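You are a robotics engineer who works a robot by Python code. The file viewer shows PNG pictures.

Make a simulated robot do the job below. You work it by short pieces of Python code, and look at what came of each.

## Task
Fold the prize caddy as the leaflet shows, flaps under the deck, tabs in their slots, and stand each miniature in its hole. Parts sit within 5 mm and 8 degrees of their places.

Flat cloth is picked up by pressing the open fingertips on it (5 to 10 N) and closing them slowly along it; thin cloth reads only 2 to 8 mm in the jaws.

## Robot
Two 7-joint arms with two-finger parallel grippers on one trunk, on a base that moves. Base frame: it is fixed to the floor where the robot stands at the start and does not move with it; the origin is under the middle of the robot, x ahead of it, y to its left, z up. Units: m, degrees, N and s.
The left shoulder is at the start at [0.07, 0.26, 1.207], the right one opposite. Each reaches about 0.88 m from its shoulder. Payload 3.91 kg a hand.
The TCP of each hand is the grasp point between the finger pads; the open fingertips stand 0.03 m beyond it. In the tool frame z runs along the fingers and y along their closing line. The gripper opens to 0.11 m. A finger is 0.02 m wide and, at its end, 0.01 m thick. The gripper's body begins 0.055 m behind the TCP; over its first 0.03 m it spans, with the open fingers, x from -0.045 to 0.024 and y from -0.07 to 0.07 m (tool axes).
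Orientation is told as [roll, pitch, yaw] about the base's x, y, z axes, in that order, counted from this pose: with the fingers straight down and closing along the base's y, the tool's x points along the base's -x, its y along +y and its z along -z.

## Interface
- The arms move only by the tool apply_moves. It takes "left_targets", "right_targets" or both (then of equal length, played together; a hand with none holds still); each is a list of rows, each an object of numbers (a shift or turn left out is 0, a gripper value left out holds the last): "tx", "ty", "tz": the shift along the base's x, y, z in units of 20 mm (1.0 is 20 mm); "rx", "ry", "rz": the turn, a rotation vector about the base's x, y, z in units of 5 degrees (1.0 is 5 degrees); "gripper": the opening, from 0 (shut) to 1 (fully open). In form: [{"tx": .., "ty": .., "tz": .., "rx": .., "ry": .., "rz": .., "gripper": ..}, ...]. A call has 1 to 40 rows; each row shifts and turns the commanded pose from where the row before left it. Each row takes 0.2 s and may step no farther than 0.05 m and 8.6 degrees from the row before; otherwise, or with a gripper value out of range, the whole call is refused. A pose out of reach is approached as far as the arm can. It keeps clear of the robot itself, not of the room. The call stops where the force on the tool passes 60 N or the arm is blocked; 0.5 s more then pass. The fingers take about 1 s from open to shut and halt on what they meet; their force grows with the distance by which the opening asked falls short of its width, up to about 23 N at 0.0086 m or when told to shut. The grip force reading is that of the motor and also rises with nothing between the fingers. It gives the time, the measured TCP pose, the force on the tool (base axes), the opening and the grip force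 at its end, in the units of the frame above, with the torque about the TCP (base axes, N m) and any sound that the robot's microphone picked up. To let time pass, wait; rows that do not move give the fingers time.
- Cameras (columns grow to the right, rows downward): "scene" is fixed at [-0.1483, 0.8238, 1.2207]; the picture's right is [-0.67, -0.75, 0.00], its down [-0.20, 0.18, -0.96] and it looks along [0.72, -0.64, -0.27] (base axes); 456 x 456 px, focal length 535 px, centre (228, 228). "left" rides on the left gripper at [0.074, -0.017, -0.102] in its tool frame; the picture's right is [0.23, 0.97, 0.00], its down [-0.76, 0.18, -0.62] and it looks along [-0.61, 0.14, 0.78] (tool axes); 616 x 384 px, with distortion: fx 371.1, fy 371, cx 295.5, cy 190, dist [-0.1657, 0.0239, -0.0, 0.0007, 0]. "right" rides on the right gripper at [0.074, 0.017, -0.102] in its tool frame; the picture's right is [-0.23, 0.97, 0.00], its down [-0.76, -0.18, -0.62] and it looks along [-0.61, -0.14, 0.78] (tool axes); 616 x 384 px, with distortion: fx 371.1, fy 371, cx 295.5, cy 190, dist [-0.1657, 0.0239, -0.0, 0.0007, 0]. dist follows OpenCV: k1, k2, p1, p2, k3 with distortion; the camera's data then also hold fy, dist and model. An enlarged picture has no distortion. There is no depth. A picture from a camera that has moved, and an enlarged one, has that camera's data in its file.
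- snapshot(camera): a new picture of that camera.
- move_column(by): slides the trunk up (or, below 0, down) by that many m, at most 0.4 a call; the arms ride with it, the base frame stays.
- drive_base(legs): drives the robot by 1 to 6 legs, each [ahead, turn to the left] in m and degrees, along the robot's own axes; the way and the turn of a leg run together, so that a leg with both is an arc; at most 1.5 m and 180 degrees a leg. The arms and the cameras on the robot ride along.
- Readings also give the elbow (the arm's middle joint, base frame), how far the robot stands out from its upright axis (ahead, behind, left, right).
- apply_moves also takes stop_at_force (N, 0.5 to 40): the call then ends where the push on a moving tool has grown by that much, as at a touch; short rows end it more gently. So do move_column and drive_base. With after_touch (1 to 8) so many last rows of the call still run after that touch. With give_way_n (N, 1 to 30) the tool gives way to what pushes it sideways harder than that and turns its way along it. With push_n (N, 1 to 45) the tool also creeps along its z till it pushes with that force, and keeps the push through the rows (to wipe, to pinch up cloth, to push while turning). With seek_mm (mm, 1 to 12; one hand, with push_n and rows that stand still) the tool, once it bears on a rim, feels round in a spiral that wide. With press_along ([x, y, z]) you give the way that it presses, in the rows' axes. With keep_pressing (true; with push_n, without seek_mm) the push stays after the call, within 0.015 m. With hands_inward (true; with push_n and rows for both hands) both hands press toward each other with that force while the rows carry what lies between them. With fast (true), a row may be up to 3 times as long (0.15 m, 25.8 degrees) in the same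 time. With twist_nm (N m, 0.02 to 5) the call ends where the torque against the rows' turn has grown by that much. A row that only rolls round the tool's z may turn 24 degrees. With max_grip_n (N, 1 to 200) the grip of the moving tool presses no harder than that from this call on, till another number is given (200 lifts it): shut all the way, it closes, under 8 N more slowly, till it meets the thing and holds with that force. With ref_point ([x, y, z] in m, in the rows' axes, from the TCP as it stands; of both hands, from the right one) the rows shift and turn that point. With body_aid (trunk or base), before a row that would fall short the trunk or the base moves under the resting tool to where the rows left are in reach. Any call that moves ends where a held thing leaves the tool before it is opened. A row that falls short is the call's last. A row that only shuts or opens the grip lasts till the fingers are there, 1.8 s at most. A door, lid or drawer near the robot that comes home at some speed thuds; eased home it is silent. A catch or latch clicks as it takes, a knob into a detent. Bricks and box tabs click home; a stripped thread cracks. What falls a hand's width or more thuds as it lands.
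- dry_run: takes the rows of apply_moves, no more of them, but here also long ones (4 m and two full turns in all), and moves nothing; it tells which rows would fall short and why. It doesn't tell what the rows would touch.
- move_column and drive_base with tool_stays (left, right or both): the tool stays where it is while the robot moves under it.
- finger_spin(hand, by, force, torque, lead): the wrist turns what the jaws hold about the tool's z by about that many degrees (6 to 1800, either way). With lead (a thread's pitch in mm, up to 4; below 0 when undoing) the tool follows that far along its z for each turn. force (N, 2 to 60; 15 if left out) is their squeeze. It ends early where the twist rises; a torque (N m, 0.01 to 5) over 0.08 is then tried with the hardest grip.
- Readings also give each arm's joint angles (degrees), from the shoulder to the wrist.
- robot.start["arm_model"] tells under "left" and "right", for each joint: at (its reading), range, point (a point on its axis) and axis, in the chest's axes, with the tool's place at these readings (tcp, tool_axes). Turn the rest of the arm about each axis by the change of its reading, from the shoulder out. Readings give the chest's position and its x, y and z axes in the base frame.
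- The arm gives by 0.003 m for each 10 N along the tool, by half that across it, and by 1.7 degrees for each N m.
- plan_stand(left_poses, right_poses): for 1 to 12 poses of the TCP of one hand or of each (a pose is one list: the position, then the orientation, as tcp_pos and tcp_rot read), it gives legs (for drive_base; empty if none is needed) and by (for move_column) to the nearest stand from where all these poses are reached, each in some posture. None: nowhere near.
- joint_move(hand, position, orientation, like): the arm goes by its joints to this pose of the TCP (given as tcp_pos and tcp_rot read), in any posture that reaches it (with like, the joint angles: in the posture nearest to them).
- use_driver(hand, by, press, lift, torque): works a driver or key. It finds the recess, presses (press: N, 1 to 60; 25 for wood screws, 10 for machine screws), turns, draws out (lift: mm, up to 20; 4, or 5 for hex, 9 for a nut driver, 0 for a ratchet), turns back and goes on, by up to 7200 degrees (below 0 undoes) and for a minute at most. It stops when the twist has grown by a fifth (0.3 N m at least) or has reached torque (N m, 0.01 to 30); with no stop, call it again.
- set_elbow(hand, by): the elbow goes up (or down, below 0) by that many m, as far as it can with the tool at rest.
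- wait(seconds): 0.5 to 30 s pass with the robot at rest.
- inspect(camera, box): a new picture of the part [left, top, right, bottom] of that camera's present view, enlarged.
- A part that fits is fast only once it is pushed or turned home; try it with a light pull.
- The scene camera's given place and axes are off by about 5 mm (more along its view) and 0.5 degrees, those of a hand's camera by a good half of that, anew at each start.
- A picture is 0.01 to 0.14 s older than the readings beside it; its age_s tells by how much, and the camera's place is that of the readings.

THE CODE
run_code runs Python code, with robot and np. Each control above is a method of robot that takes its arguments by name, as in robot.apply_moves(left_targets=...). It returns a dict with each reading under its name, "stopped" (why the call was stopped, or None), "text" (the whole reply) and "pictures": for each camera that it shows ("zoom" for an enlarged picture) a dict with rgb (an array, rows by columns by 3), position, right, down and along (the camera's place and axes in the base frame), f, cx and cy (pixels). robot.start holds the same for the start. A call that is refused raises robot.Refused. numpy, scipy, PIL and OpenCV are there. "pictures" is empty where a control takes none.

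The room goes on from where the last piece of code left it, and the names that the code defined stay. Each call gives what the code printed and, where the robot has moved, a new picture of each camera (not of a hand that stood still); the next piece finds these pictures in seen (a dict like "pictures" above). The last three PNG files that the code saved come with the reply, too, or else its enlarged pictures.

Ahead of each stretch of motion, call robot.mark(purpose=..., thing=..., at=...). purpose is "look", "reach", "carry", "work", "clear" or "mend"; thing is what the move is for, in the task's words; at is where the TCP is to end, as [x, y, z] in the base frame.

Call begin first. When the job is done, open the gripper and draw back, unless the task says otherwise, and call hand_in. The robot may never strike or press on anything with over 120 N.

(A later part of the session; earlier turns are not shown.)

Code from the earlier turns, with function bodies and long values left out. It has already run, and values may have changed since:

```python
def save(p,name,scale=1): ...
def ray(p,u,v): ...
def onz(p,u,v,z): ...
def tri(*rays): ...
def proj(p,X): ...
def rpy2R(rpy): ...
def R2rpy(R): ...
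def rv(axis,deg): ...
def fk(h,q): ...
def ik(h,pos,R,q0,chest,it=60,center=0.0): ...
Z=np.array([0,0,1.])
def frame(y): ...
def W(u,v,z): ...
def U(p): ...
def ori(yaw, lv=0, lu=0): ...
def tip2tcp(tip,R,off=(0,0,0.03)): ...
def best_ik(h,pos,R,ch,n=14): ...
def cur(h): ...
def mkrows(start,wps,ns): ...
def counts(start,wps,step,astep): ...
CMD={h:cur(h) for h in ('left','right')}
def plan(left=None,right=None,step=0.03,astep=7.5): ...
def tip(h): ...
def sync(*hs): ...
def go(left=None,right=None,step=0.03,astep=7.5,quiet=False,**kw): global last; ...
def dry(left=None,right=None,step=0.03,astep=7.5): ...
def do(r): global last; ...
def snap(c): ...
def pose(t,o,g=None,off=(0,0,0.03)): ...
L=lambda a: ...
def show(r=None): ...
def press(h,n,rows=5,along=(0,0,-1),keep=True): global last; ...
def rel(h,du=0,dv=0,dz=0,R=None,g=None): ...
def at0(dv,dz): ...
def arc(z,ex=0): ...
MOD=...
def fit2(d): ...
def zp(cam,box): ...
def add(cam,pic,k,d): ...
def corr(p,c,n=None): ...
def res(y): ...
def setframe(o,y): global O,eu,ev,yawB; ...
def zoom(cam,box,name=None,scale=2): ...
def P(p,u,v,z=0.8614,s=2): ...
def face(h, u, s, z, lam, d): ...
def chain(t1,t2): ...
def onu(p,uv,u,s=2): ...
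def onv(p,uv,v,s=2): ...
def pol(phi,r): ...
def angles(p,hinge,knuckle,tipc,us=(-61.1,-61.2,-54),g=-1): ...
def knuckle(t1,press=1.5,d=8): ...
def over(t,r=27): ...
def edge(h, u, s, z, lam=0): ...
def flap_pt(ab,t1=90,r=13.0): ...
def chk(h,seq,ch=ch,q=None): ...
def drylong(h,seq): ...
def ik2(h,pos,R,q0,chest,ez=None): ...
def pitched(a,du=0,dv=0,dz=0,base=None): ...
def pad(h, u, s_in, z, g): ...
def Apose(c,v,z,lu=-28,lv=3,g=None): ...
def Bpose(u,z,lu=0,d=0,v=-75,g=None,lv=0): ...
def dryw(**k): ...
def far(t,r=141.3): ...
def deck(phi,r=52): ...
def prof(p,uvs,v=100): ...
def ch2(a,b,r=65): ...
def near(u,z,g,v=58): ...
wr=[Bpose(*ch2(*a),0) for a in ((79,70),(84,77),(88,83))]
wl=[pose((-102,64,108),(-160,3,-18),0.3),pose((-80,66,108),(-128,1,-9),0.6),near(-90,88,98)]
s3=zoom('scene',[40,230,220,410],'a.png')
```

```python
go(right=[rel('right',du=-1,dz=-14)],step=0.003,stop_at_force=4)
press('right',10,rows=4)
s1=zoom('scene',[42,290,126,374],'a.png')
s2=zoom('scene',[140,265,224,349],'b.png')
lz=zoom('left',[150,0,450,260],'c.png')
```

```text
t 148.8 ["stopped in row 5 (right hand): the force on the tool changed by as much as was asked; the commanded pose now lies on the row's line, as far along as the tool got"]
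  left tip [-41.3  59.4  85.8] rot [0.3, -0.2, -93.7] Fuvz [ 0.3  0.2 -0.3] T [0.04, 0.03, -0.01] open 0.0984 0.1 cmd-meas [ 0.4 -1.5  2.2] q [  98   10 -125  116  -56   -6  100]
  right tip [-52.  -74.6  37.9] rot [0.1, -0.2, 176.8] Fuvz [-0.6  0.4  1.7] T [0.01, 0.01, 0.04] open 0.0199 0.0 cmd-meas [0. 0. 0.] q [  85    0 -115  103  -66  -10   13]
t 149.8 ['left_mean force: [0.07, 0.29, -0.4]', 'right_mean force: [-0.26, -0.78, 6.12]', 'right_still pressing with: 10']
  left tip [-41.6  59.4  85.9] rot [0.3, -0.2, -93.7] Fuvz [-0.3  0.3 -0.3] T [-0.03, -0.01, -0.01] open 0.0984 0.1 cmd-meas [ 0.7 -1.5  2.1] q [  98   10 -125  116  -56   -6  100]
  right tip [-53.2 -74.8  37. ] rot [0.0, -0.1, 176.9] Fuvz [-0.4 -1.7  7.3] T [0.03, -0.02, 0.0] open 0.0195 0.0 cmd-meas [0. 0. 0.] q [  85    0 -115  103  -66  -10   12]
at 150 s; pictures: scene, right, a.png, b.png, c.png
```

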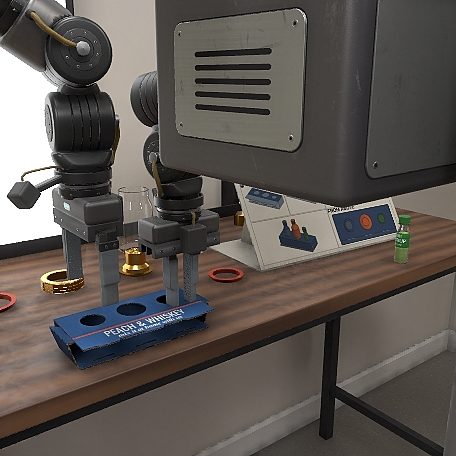

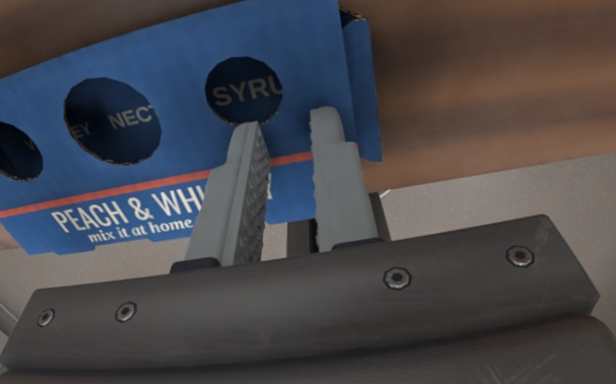

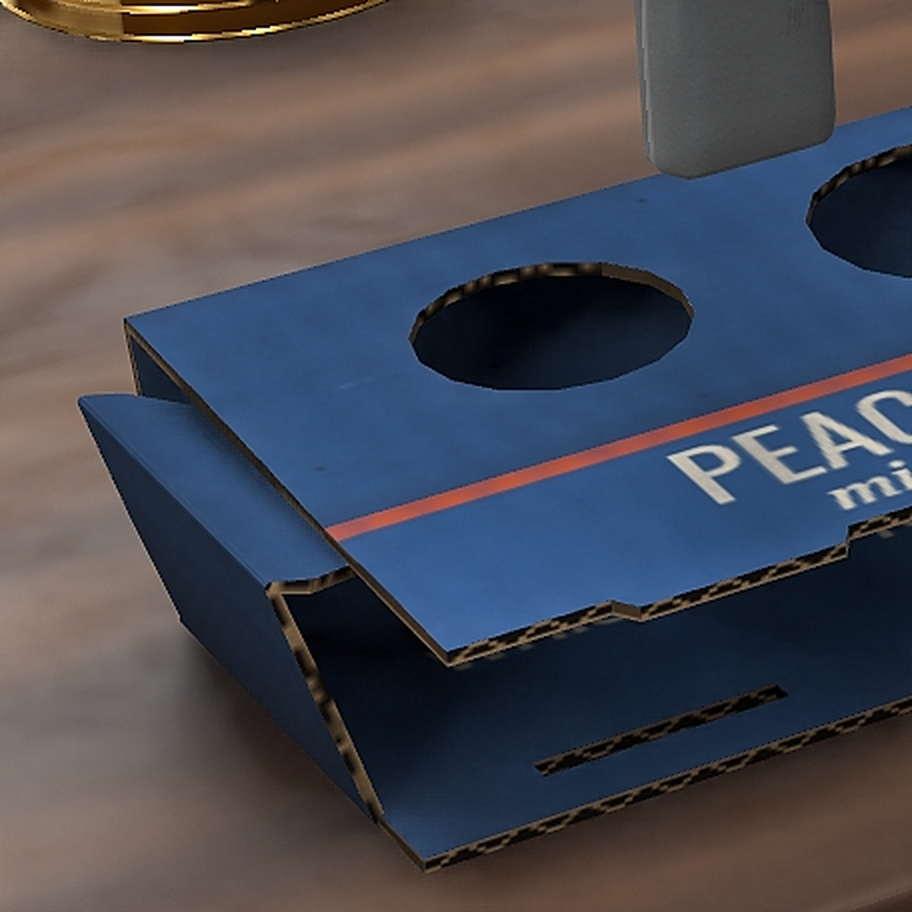

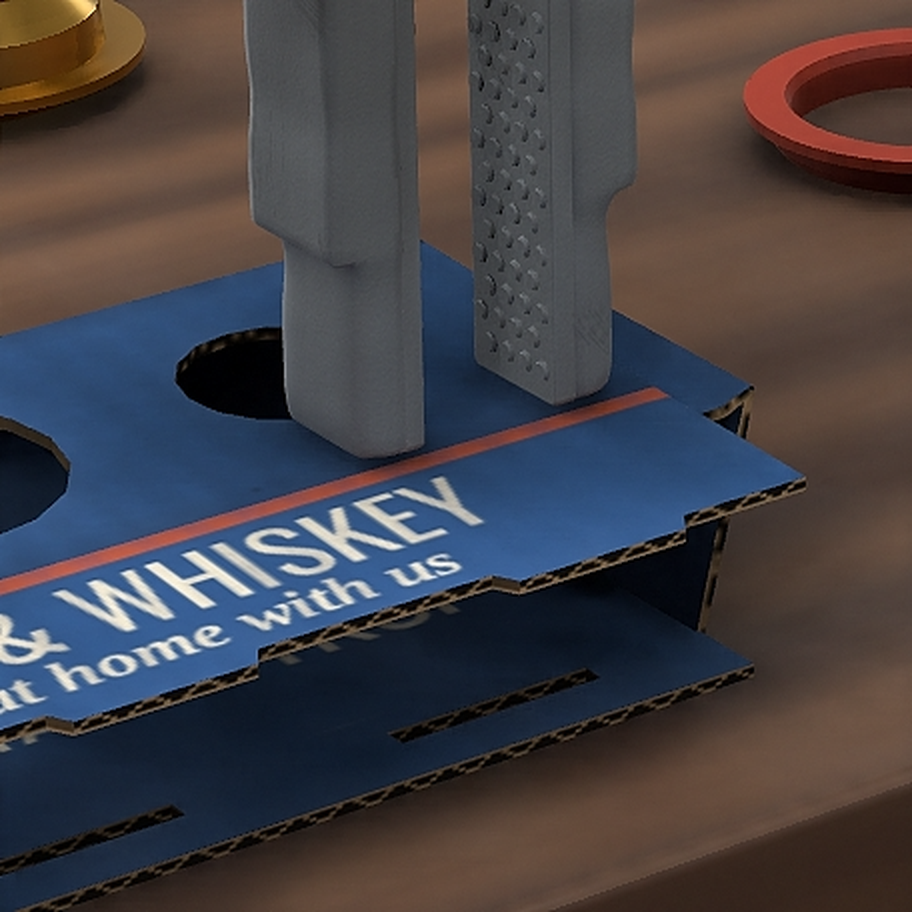

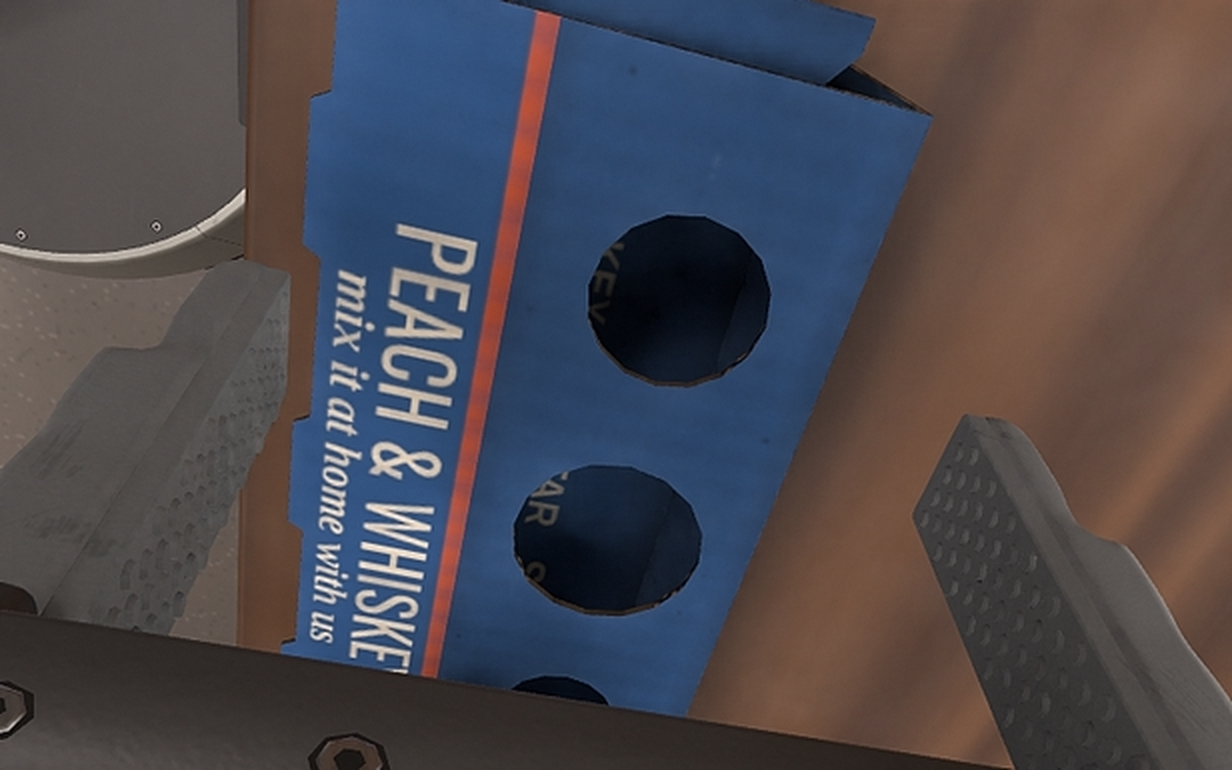

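```python
setframe(*fit2({'frontL':P(s1,426,861),'slotL_a':P(s1,533,765),'slotL_c':P(s1,790,695),'frontR':P(s2,753,664),'slotR_a':P(s2,387,734),'slotR_c':P(s2,601,678)}))
print('h2 L',onv(s1,(124,319),100),'far L',onv(s1,(448,654),100),'stripe L',onv(s1,(325,527),100))
print('h2 R',onv(s2,(421,241),-100),'far R',onv(s2,(805,479),-100),'stripe R',onv(s2,(655,387),-100))
print('tri h2',tri(ray(s1,62,159.5),ray(lz,933/2,116/2))[1],U(tri(ray(s1,62,159.5),ray(lz,933/2,116/2))[0]),U(tri(ray(s1,325/2,527/2),ray(lz,561/2,15/2))[0]))
angles(s1,(378,820),(274,588),(348,575),us=(-61.1,-61.2,-58),g=1);angles(s2,(702,632),(748,394),(705,415),us=(-61.1,-61.2,-60))
show()
```

```text
fit [0.4948 0.4548] -3.86469530846776 res [0.2 0.1 0.2 0.3 0.2 0.1]
h2 L [ 13.7 100.   37.6] far L [-86.3 100.   34.1] stripe L [-50.9 100.   35.3]
h2 R [   8.9 -100.    37.1] far R [ -85.6 -100.    33.5] stripe R [ -50.6 -100.    34.7]
tri h2 [0.0013681577344861944, 0.0013681577344862117] [13.8 98.5 37.4] [-50.6  98.7  35.2]
[-61.1 100.3   1.5] [-61.2 110.3  35.1] [-58.  100.3  32.2] l 35.1 10.4 wall 73.4 flap abs 196.2 rel 122.7
[ -61.1 -100.1    1.7] [ -61.2 -108.2   35.2] [ -60.  -101.8   33.3] l 34.5 6.7 wall 76.4 flap abs 196.5 rel 120.1
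t 149.8 ['left_mean force: [0.07, 0.29, -0.4]', 'right_mean force: [-0.26, -0.78, 6.12]', 'right_still pressing with: 10']
  left tip [-32.4  61.   85.9] rot [0.3, -0.2, -93.7] Fuvz [-0.3  0.3 -0.3] T [-0.03, -0.01, -0.01] open 0.0984 0.1 cmd-meas [ 0.7 -1.5  2.1] q [  98   10 -125  116  -56   -6  100]
  right tip [-42.9 -73.3  37. ] rot [0.0, -0.1, 176.9] Fuvz [-0.4 -1.7  7.3] T [0.03, -0.02, 0.0] open 0.0195 0.0 cmd-meas [-0. -0.  0.] q [  85    0 -115  103  -66  -10   12]
at 150 s; pictures: none, as the robot has not moved
```

```python
print('left cam h2',U(P(lz,933,116,z=0.8595+0.0376)),U(P(lz,876,19,z=0.8595+0.0358)))
sync('left')
robot.mark(purpose='reach',thing='back wall of the caddy',at=L(pose((-22.7,109,20),(-98,0,0))[0]))
go(left=[pose((-22.7,108,45),(-98,0,0),88/110)],step=0.018)
lz=zoom('left',[110,40,470,270],'c.png')
s1=zoom('scene',[20,260,130,370],'a.png')
```

```text
left cam h2 [13.4 97.2 37.6] [ -1.2 108.6  35.8]
t 151.2 ['right_still pressing with: 10']
  left tip [-23.5 108.3  43.3] rot [-0.2, 0.1, -101.8] Fuvz [-0.1 -0.6 -0.3] T [0.01, -0.01, -0.04] open 0.0881 0.0 cmd-meas [ 0.7 -0.2  1.7] q [  93   17 -127  112  -56  -10   82]
  right tip [-41.6 -73.1  32.4] rot [0.1, 0.0, 176.9] Fuvz [1.8 0.7 6.3] T [-0.05, -0.13, 0.0] open 0.0197 0.1 cmd-meas [-1.2 -0.3  4.6] q [  84    0 -116  102  -66  -11   12]
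at 152 s; pictures: scene, right, left, c.png, a.png
```

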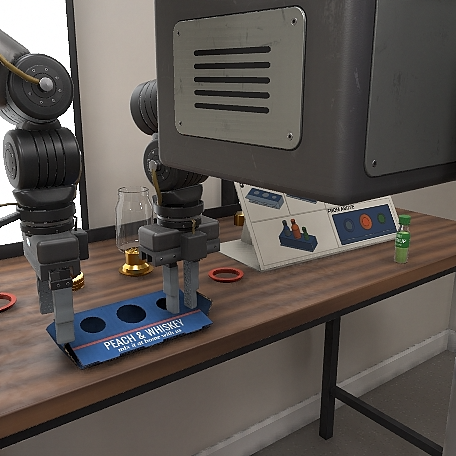

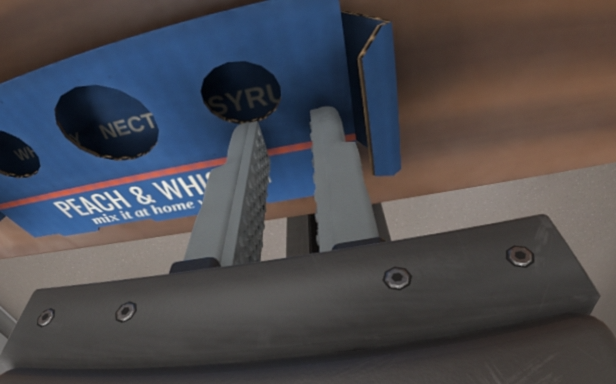

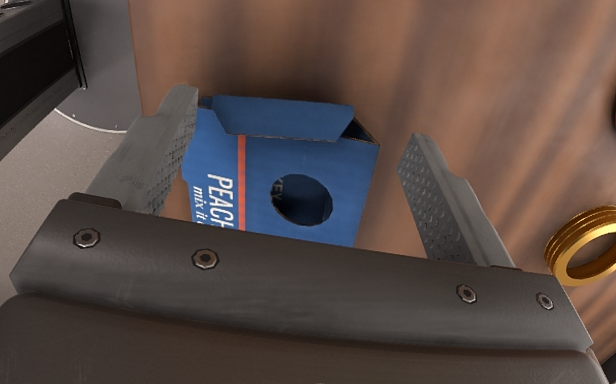

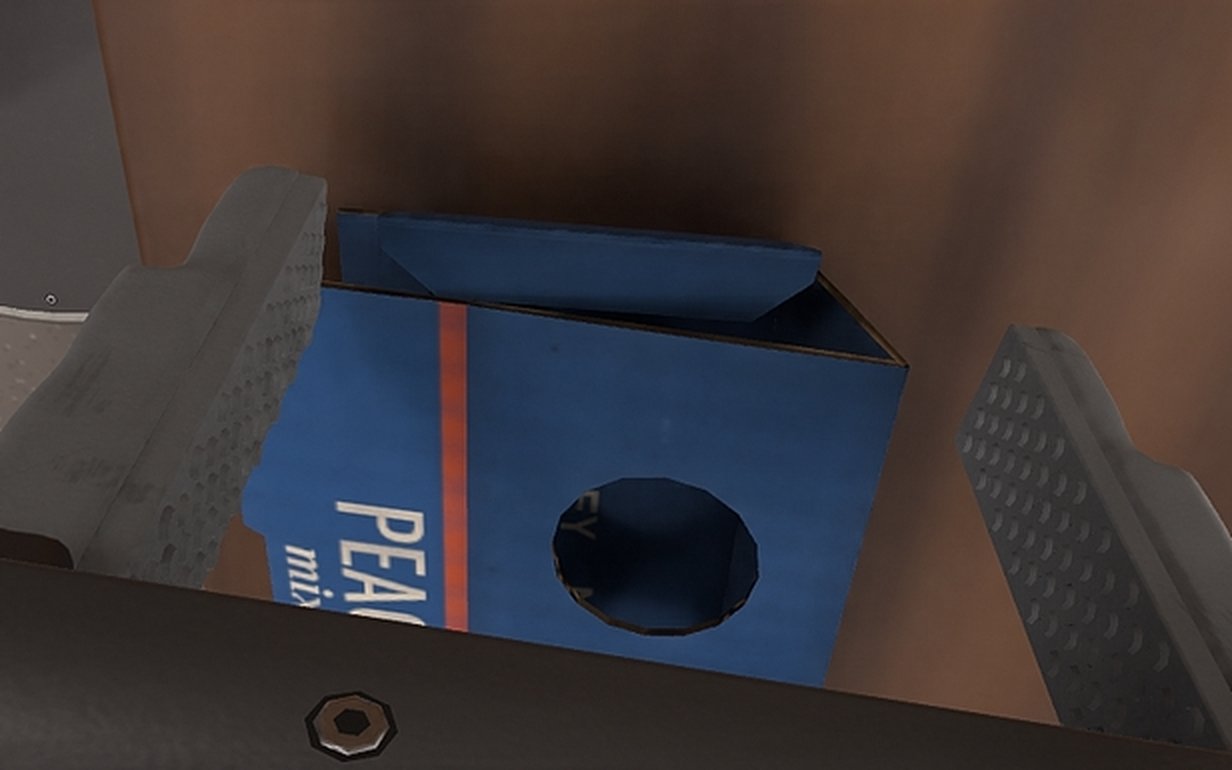

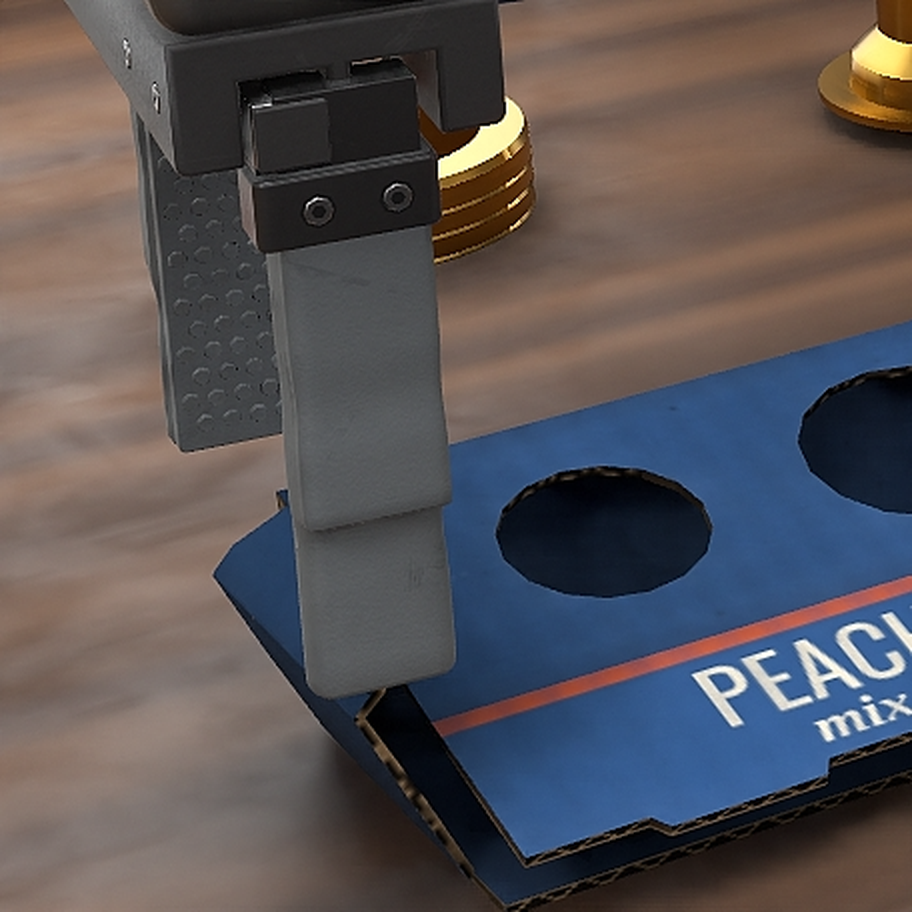

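```python
T=lambda a,ua,b,ub:U(tri(ray(a,ua[0]/2,ua[1]/2),ray(b,ub[0]/2,ub[1]/2))[0])
print('knuckle',T(s1,(214,575),lz,(821,249)),T(s1,(355,717),lz,(381,213)),'frontL',U(P(s1,503,903)),U(P(lz,339,212)),'h2',T(s1,(277,491),lz,(909,368)))
s2=zoom('scene',[145,270,229,354],'b.png')
rz=zoom('right',[250,0,450,200],'c.png',1)
print('tip',onu(lz,(760,320),-7.8),onu(lz,(436,297),-54))
```

```text
knuckle [ -1.  115.5  33.6] [-60.4 115.3  33.5] frontL [-72.7 100.    1.9] [-73.4  99.4   1.9] h2 [14.  99.8 37.7]
tip [ -7.8 103.8  34.7] [-54.  100.6  29.5]
at 153 s; pictures: b.png, c.png
```

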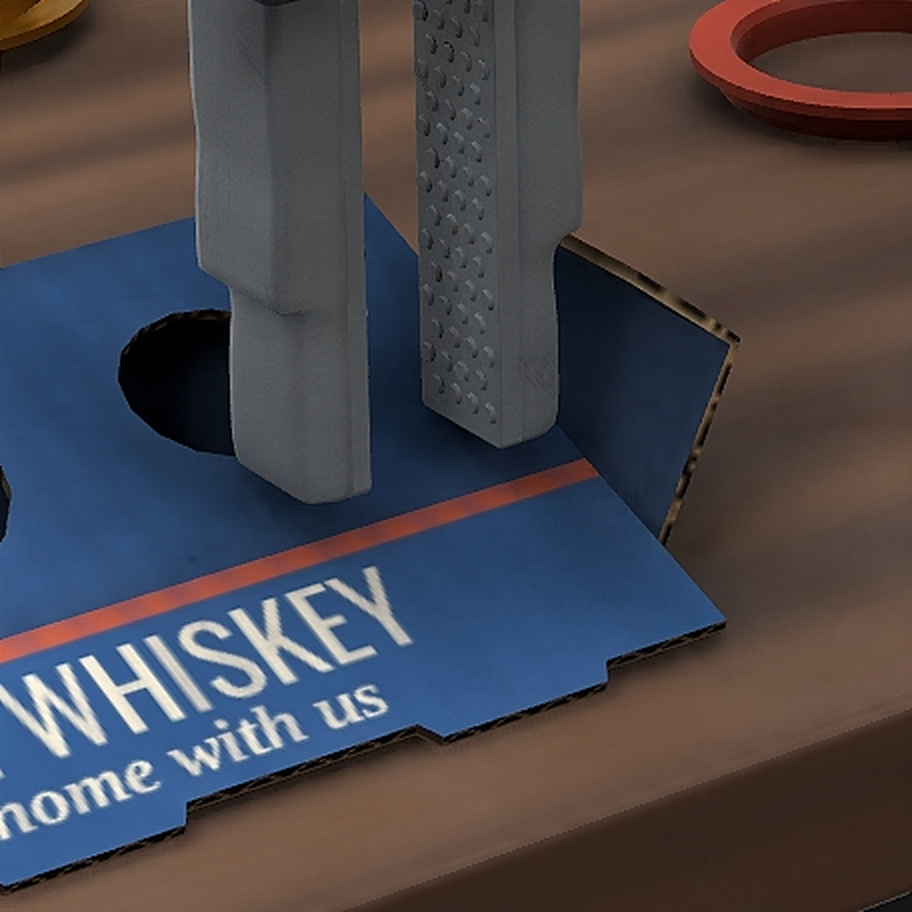

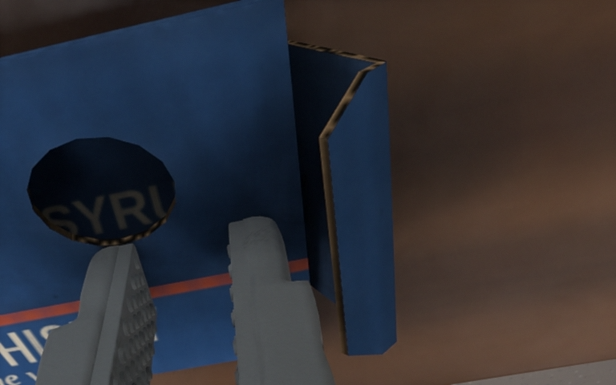

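```python
sync('right')
robot.mark(purpose='mend',thing='left end wall of the caddy (hold the floor by it)',at=L(pose((-30.5,113,14),(-90,26))[0]))
wl=[pose((-28,117,42),(-93,13)),pose((-30.5,123,35),(-90,26)),pose((-30.5,113,15),(-90,26))]
w=rel('right',dz=4)
dryw(left=wl+[wl[-1]]*5,right=[w,w,w,Bpose(-15,95,0),Bpose(45,135,5,v=-85,lv=-12),Bpose(40,14,6,v=-97,lv=-25),Bpose(1,28,0,v=-97,lv=-25),Bpose(-23,18,0,v=-97,lv=-25)])
go(left=wl,right=[w,w,w],step=0.012)
lz=zoom('left',[110,40,470,270],'c.png')
```

```text
every row is in reach
t 154.3 []
  left tip [-28.6 112.1  14.5] rot [-0.2, -26.1, -93.6] Fuvz [-0.4 -0.2 -0.5] T [0.01, 0.0, -0.02] open 0.0881 0.0 cmd-meas [-1.9  0.9  0.6] q [  82   39 -124  111  -31   -8   62]
  right tip [-40.5 -73.5  24.1] rot [0.1, -0.2, 176.9] Fuvz [ 0.2 -0.5  2.4] T [-0.02, -0.02, 0.0] open 0.02 0.7 cmd-meas [-1.2  0.4 12.3] q [  84    0 -116  101  -66  -11   11]
at 154 s; pictures: scene, left, c.png
```

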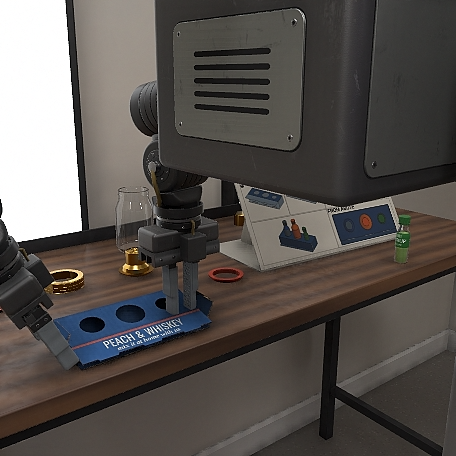

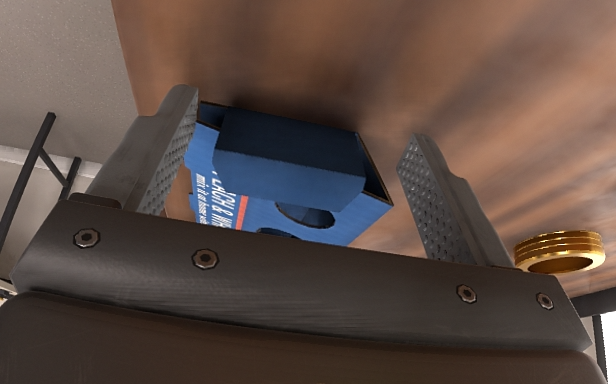

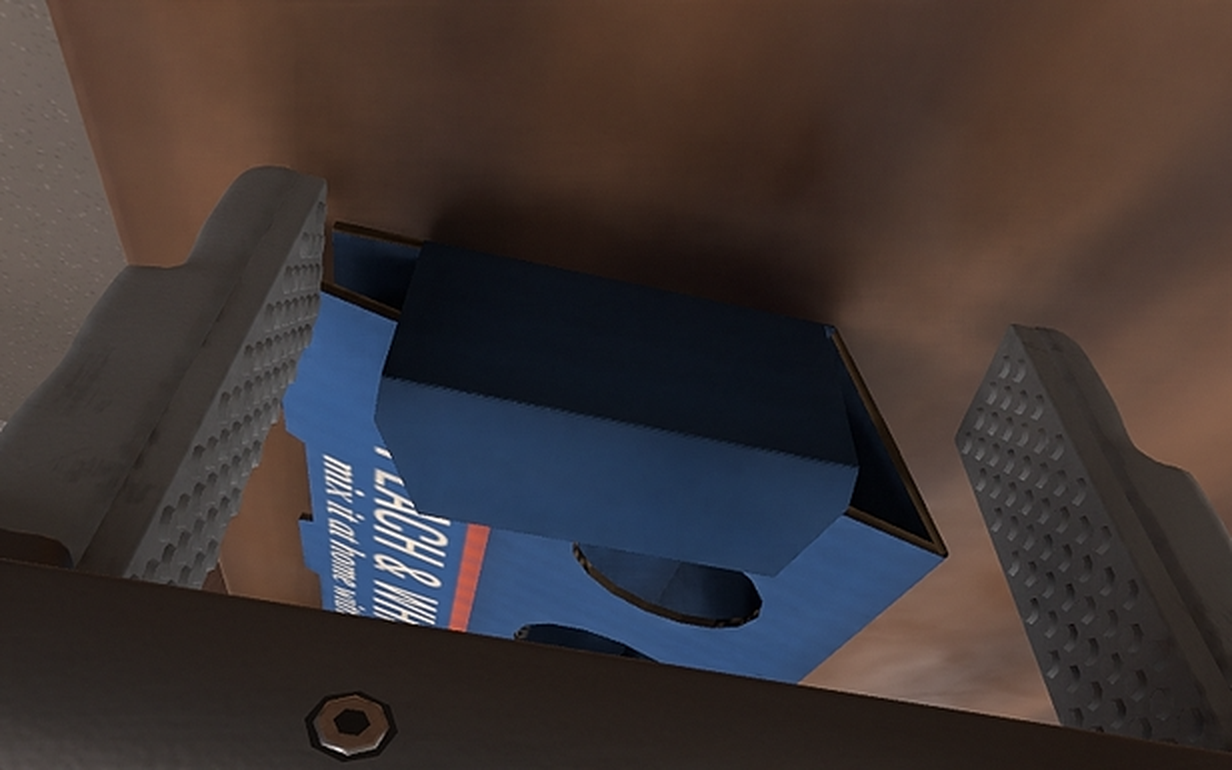

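```python
q1=U(P(lz,334,230));print(q1,U(P(lz,426,240,z=0.860)),U(P(lz,830,326,z=0.860)))
sync('right')
p,R=cur('left');print('inner edge',U(p+R@np.array([-0.01,0,0.03])))
dv=(q1[1]+3.8)-U(p+R@np.array([-0.01,0,0.03]))[1];du=(q1[0]+43)-U(tip('left'))[0];print(du,dv)
go(left=[rel('left',du=du,dv=dv,g=0.0)]*5,max_grip_n=20)
```

```text
[-75.5  97.7   1.9] [-62.7  98.    0.5] [-1.4 97.7  0.5]
inner edge [-28.6 103.1  18.9]
-3.8999999999999986 -1.5999999999999943
t 155.6 ['left_mean force: [-0.27, -0.33, -0.06]', 'right_mean force: [0.58, 0.12, 1.51]']
  left tip [-33.7 110.5  14.9] rot [-0.1, -25.7, -93.7] Fuvz [-0.2 -0.   0.5] T [-0.01, 0.04, -0.05] open 0.0593 18.4 cmd-meas [-0.7  1.   0.1] q [  82   38 -124  112  -31   -8   62]
  right tip [-40.5 -73.5  24.1] rot [0.0, -0.2, 176.9] Fuvz [0.4 0.5 1.5] T [0.03, -0.03, 0.0] open 0.0197 0.1 cmd-meas [ 0. -0. -0.] q [  84    0 -116  101  -66  -11   11]
at 156 s; pictures: scene, left
```

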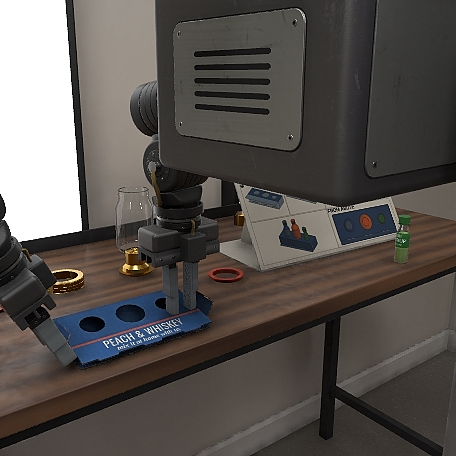

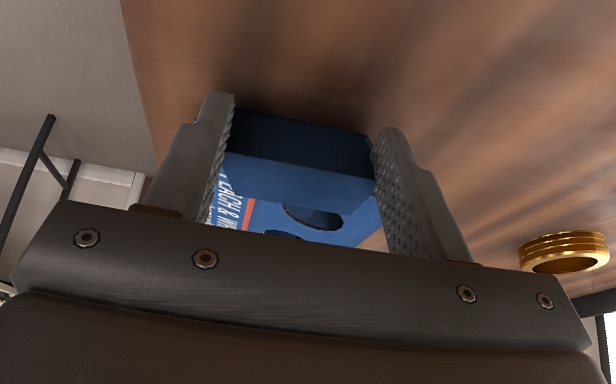

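```python
robot.mark(purpose='mend',thing='back wall of the caddy (set its crease)',at=L(Bpose(44,13,6)[0]))
go(right=[Bpose(-49,50,0),Bpose(-30,76,0),Bpose(0,87,1),Bpose(32,80,3),Bpose(45,52,6)],step=0.014)
s1=zoom('scene',[10,200,230,400],'a.png')
lz=zoom('left',[200,40,616,300],'c.png')
```

```text
t 158.8 []
  left tip [-33.4 110.6  14.7] rot [-0.1, -25.8, -93.7] Fuvz [ 0.3  0.1 -0.7] T [0.01, 0.02, 0.02] open 0.0599 17.9 cmd-meas [-1.   0.9  0.3] q [  82   39 -124  112  -31   -8   62]
  right tip [ 52.8 -74.8  49.5] rot [0.0, -6.3, 176.3] Fuvz [ 0.9 -0.6  1. ] T [0.03, 0.01, -0.01] open 0.0197 0.0 cmd-meas [ 2.  -0.2  1.5] q [  87    0 -115   78  -66    8   -9]
at 159 s; pictures: scene, right, a.png, c.png
```

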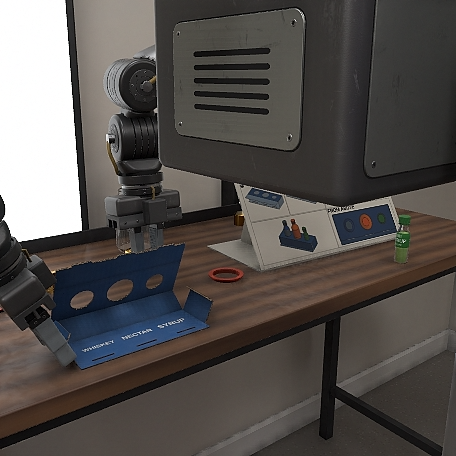

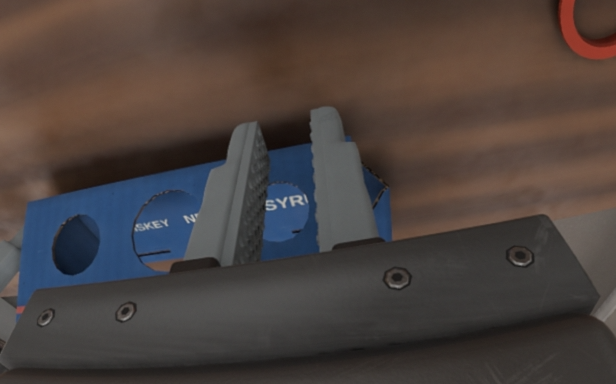

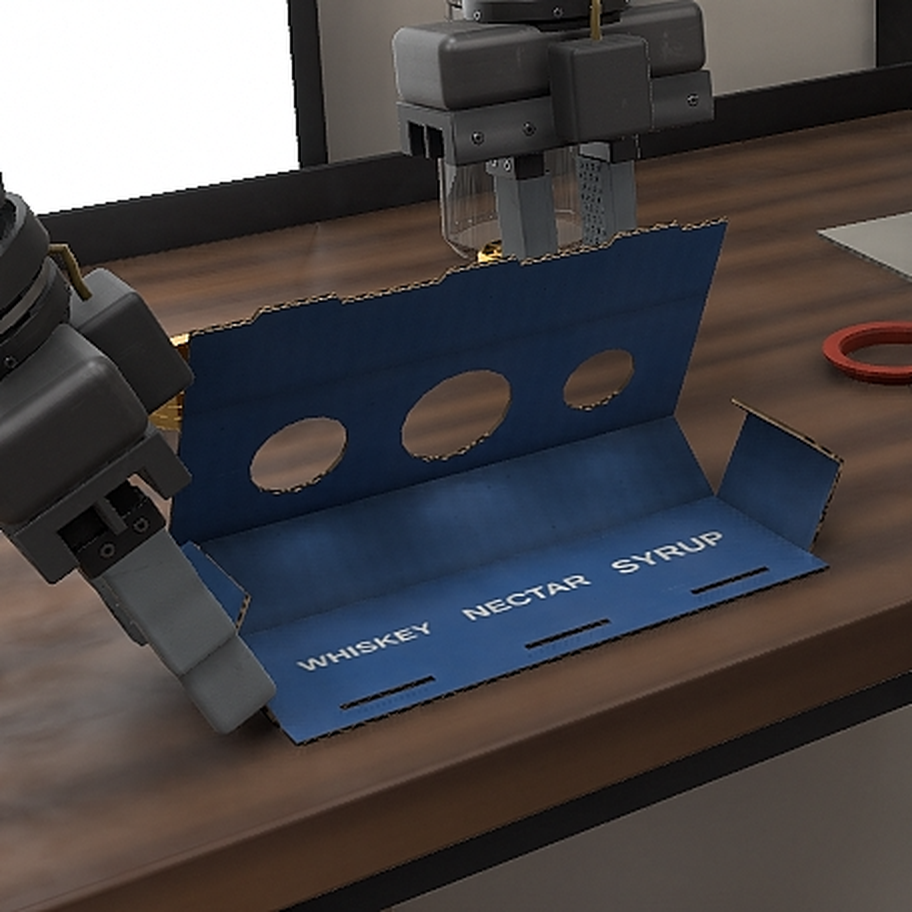

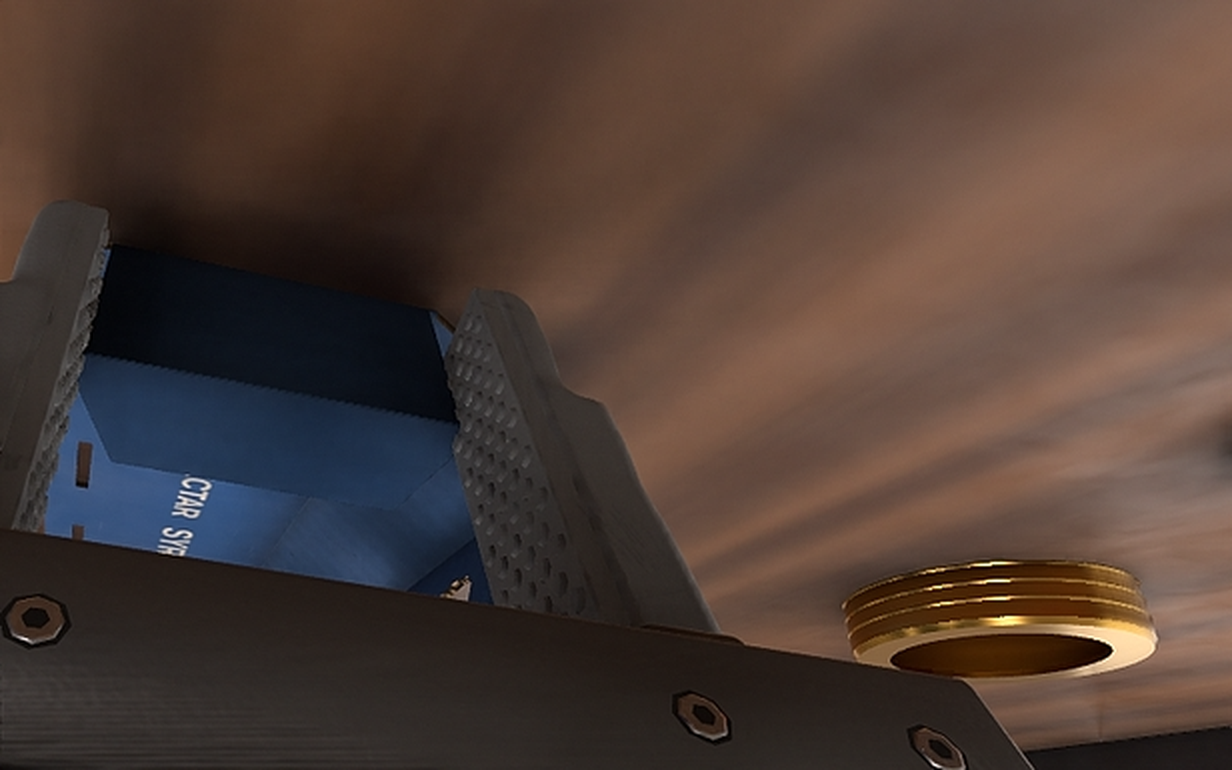

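```python
setframe(*fit2({'frontL':P(s1,302,741),'slotL_a':P(s1,339,706),'slotL_c':P(s1,437,681),'frontR':P(s1,830,566),'slotR_a':P(s1,689,591),'slotR_c':P(s1,770,571),'c1R':P(s1,716,497)}))
prof(s1,[(676,415),(725,224)],v=-100)
def back(t,r=28):
    a=np.radians(t)
    if t<=90: return 38.3*np.cos(a)+1,1+38.3*np.sin(a)-(38.3-r)
    return r*np.cos(a)+np.sin(a),1+r*np.sin(a)-np.cos(a)
sync('right')
ws=[Bpose(38,17,4,v=-60)]+[Bpose(*back(t),l,v=-60) for t,l in ((42,2),(55,0),(72,0),(90,0))]
go(right=ws,step=[0.012,0.005,0.006,0.006,0.006])
s1=zoom('scene',[30,220,230,400],'a.png')
```

```text
fit [0.494 0.454] -4.08392300647635 res [1.9 0.4 0.4 0.6 0.4 0.4 1.3]
   [  29.  -100.    25.8] len 38.2 ang 40.5
   [  -9.  -100.   113.4] len 95.5 ang 113.5
t 161.7 []
  left tip [-34.5 112.1  14.8] rot [-0.3, -25.9, -94.5] Fuvz [-2.9  0.3  0.1] T [0.01, 0.04, -0.46] open 0.0599 17.5 cmd-meas [ 0.1 -0.   0.2] q [  82   38 -124  112  -32   -8   61]
  right tip [ 12.6 -59.8  29.3] rot [0.2, 0.3, 175.5] Fuvz [2.6 0.2 1.5] T [-0.04, -0.07, -0.07] open 0.0197 0.0 cmd-meas [-1.4 -0.3 -0.3] q [  85   -1 -116   90  -65   -5    4]
at 162 s; pictures: scene, right, a.png
```

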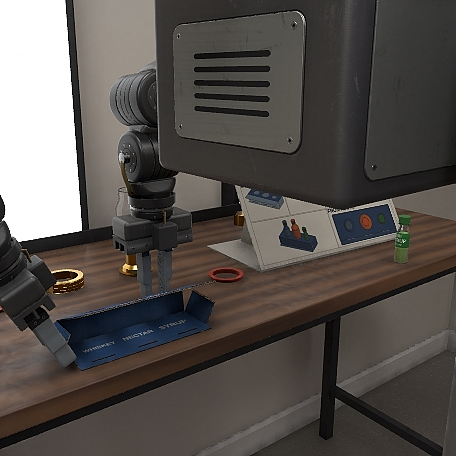

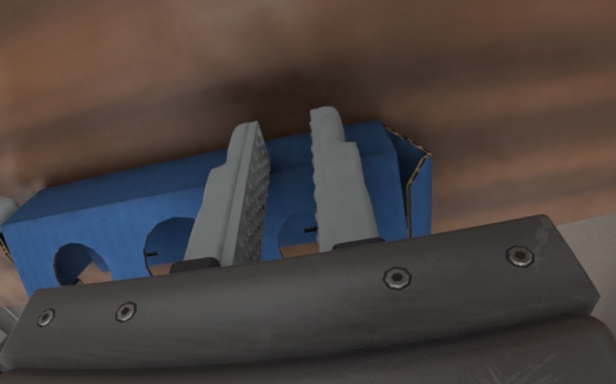

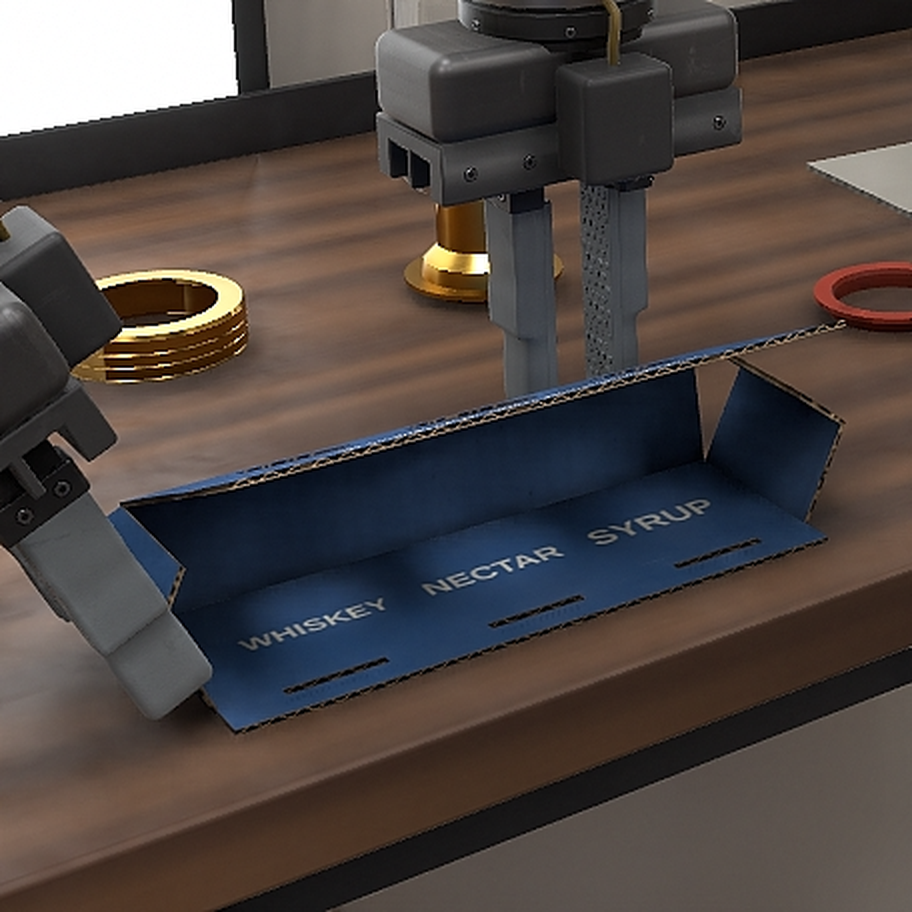

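```python
def bk(t,off=-5): u,z=back(t); return Bpose(u+off,z,0,v=-60)
ws=[bk(t) for t in (95,108,121,134,146)]
go(right=ws+[ws[-1]]*2,step=0.005)
s1=zoom('scene',[40,230,240,410],'a.png')
go(right=[bk(125,-4),bk(100,-2),Bpose(8,28,0,v=-60),Bpose(20,28,0,v=-60)],step=0.008)
s2=zoom('scene',[30,220,230,400],'b.png')
```

```text
t 164.2 ['left_mean force: [-5.39, 1.07, -0.01]', 'right_mean force: [5.51, -1.35, 2.64]']
  left tip [-36.  111.9  14.1] rot [-0.6, -25.7, -95.1] Fuvz [-4.4  0.3  0.2] T [0.06, 0.17, -0.76] open 0.0594 18.2 cmd-meas [1.3 0.2 0.9] q [  82   38 -124  112  -32   -7   61]
  right tip [-15.1 -60.2  19.3] rot [0.2, 0.4, 175.5] Fuvz [ 5.8 -0.4  2.4] T [-0.01, -0.16, -0.05] open 0.0196 0.1 cmd-meas [-2.3  0.1 -1.8] q [  83   -2 -116   95  -65   -9    8]
t 166.1 []
  left tip [-32.6 111.8  15. ] rot [-0.1, -25.9, -93.7] Fuvz [ 0.9 -0.9 -0.2] T [-0.02, -0.02, 0.0] open 0.0594 17.9 cmd-meas [-1.5  0.2 -0. ] q [  82   39 -124  112  -31   -8   62]
  right tip [ 30.5 -59.   28.2] rot [0.3, -0.2, 175.6] Fuvz [-0.   0.1  0.1] T [-0.01, 0.02, -0.01] open 0.0197 0.0 cmd-meas [-0.6 -1.2 -0.2] q [  85   -2 -116   86  -65   -3    0]
at 166 s; pictures: scene, right, a.png, b.png
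```

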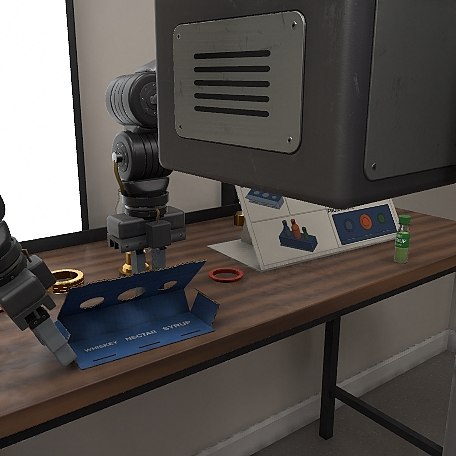

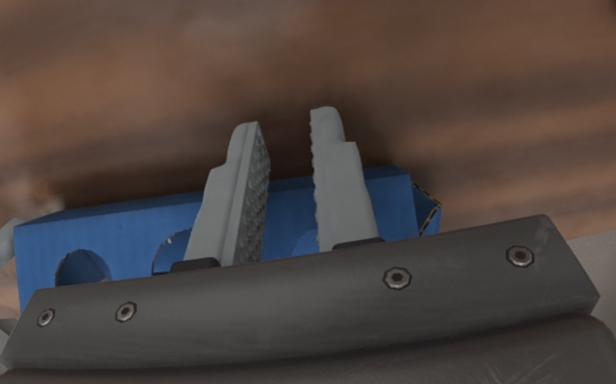

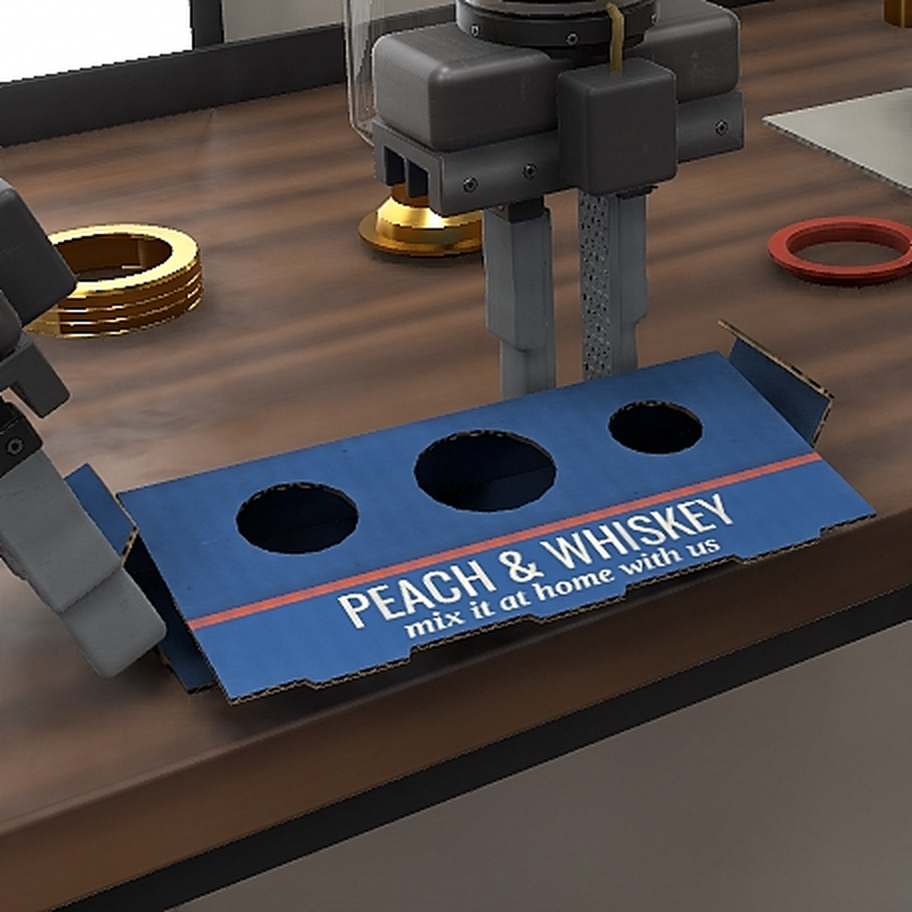

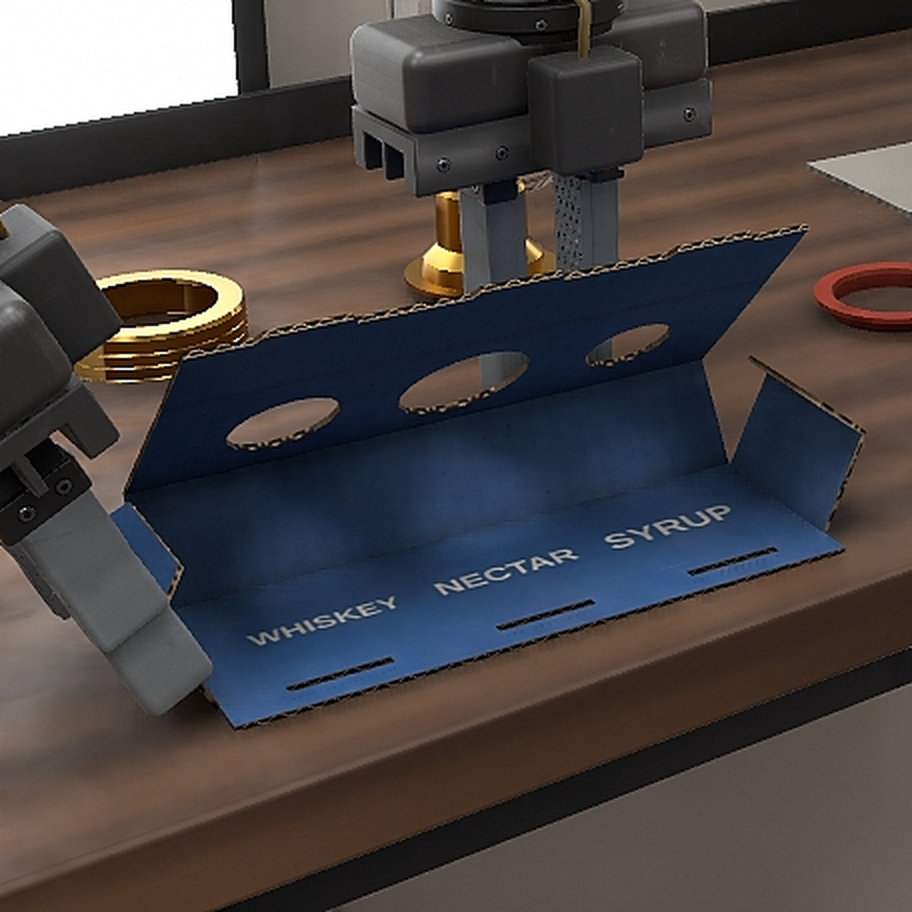

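```python
import inspect as _i
print(MOD)
show()
```

```text
{'farL': (138.7, 100), 'farR': (138.7, -100), 'c1L': (0, 100.4), 'c1R': (0, -100.4), 'hingeL_front': (-61.1, 100.2), 'hingeR_front': (-61.1, -100.2), 'frontL': (-73.9, 100), 'frontR': (-73.9, -100), 'slotL_a': (-61, 80.7), 'slotL_c': (-64.4, 49), 'slotR_a': (-60.8, -49), 'slotR_c': (-64.6, -80.7)}
t 166.1 []
  left tip [-32.6 111.8  15. ] rot [-0.1, -25.9, -93.7] Fuvz [ 0.9 -0.9 -0.2] T [-0.02, -0.02, 0.0] open 0.0594 17.9 cmd-meas [-1.5  0.2 -0. ] q [  82   39 -124  112  -31   -8   62]
  right tip [ 30.5 -59.   28.2] rot [0.3, -0.2, 175.6] Fuvz [-0.   0.1  0.1] T [-0.01, 0.02, -0.01] open 0.0197 0.0 cmd-meas [-0.6 -1.2 -0.2] q [  85   -2 -116   86  -65   -3    0]
at 166 s; pictures: none, as the robot has not moved
```

```python
s2=zoom('scene',[30,220,230,400],'s2')
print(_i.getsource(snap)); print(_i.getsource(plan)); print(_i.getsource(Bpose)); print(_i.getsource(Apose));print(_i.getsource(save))
l2=snap('left','l2'); r2=snap('right','r2')
```

```text
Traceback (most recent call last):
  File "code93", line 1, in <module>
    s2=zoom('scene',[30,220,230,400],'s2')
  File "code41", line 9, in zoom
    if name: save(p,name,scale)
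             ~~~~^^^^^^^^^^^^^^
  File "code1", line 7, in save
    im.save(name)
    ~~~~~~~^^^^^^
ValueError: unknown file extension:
at 166 s; pictures: 290_zoom.png
```

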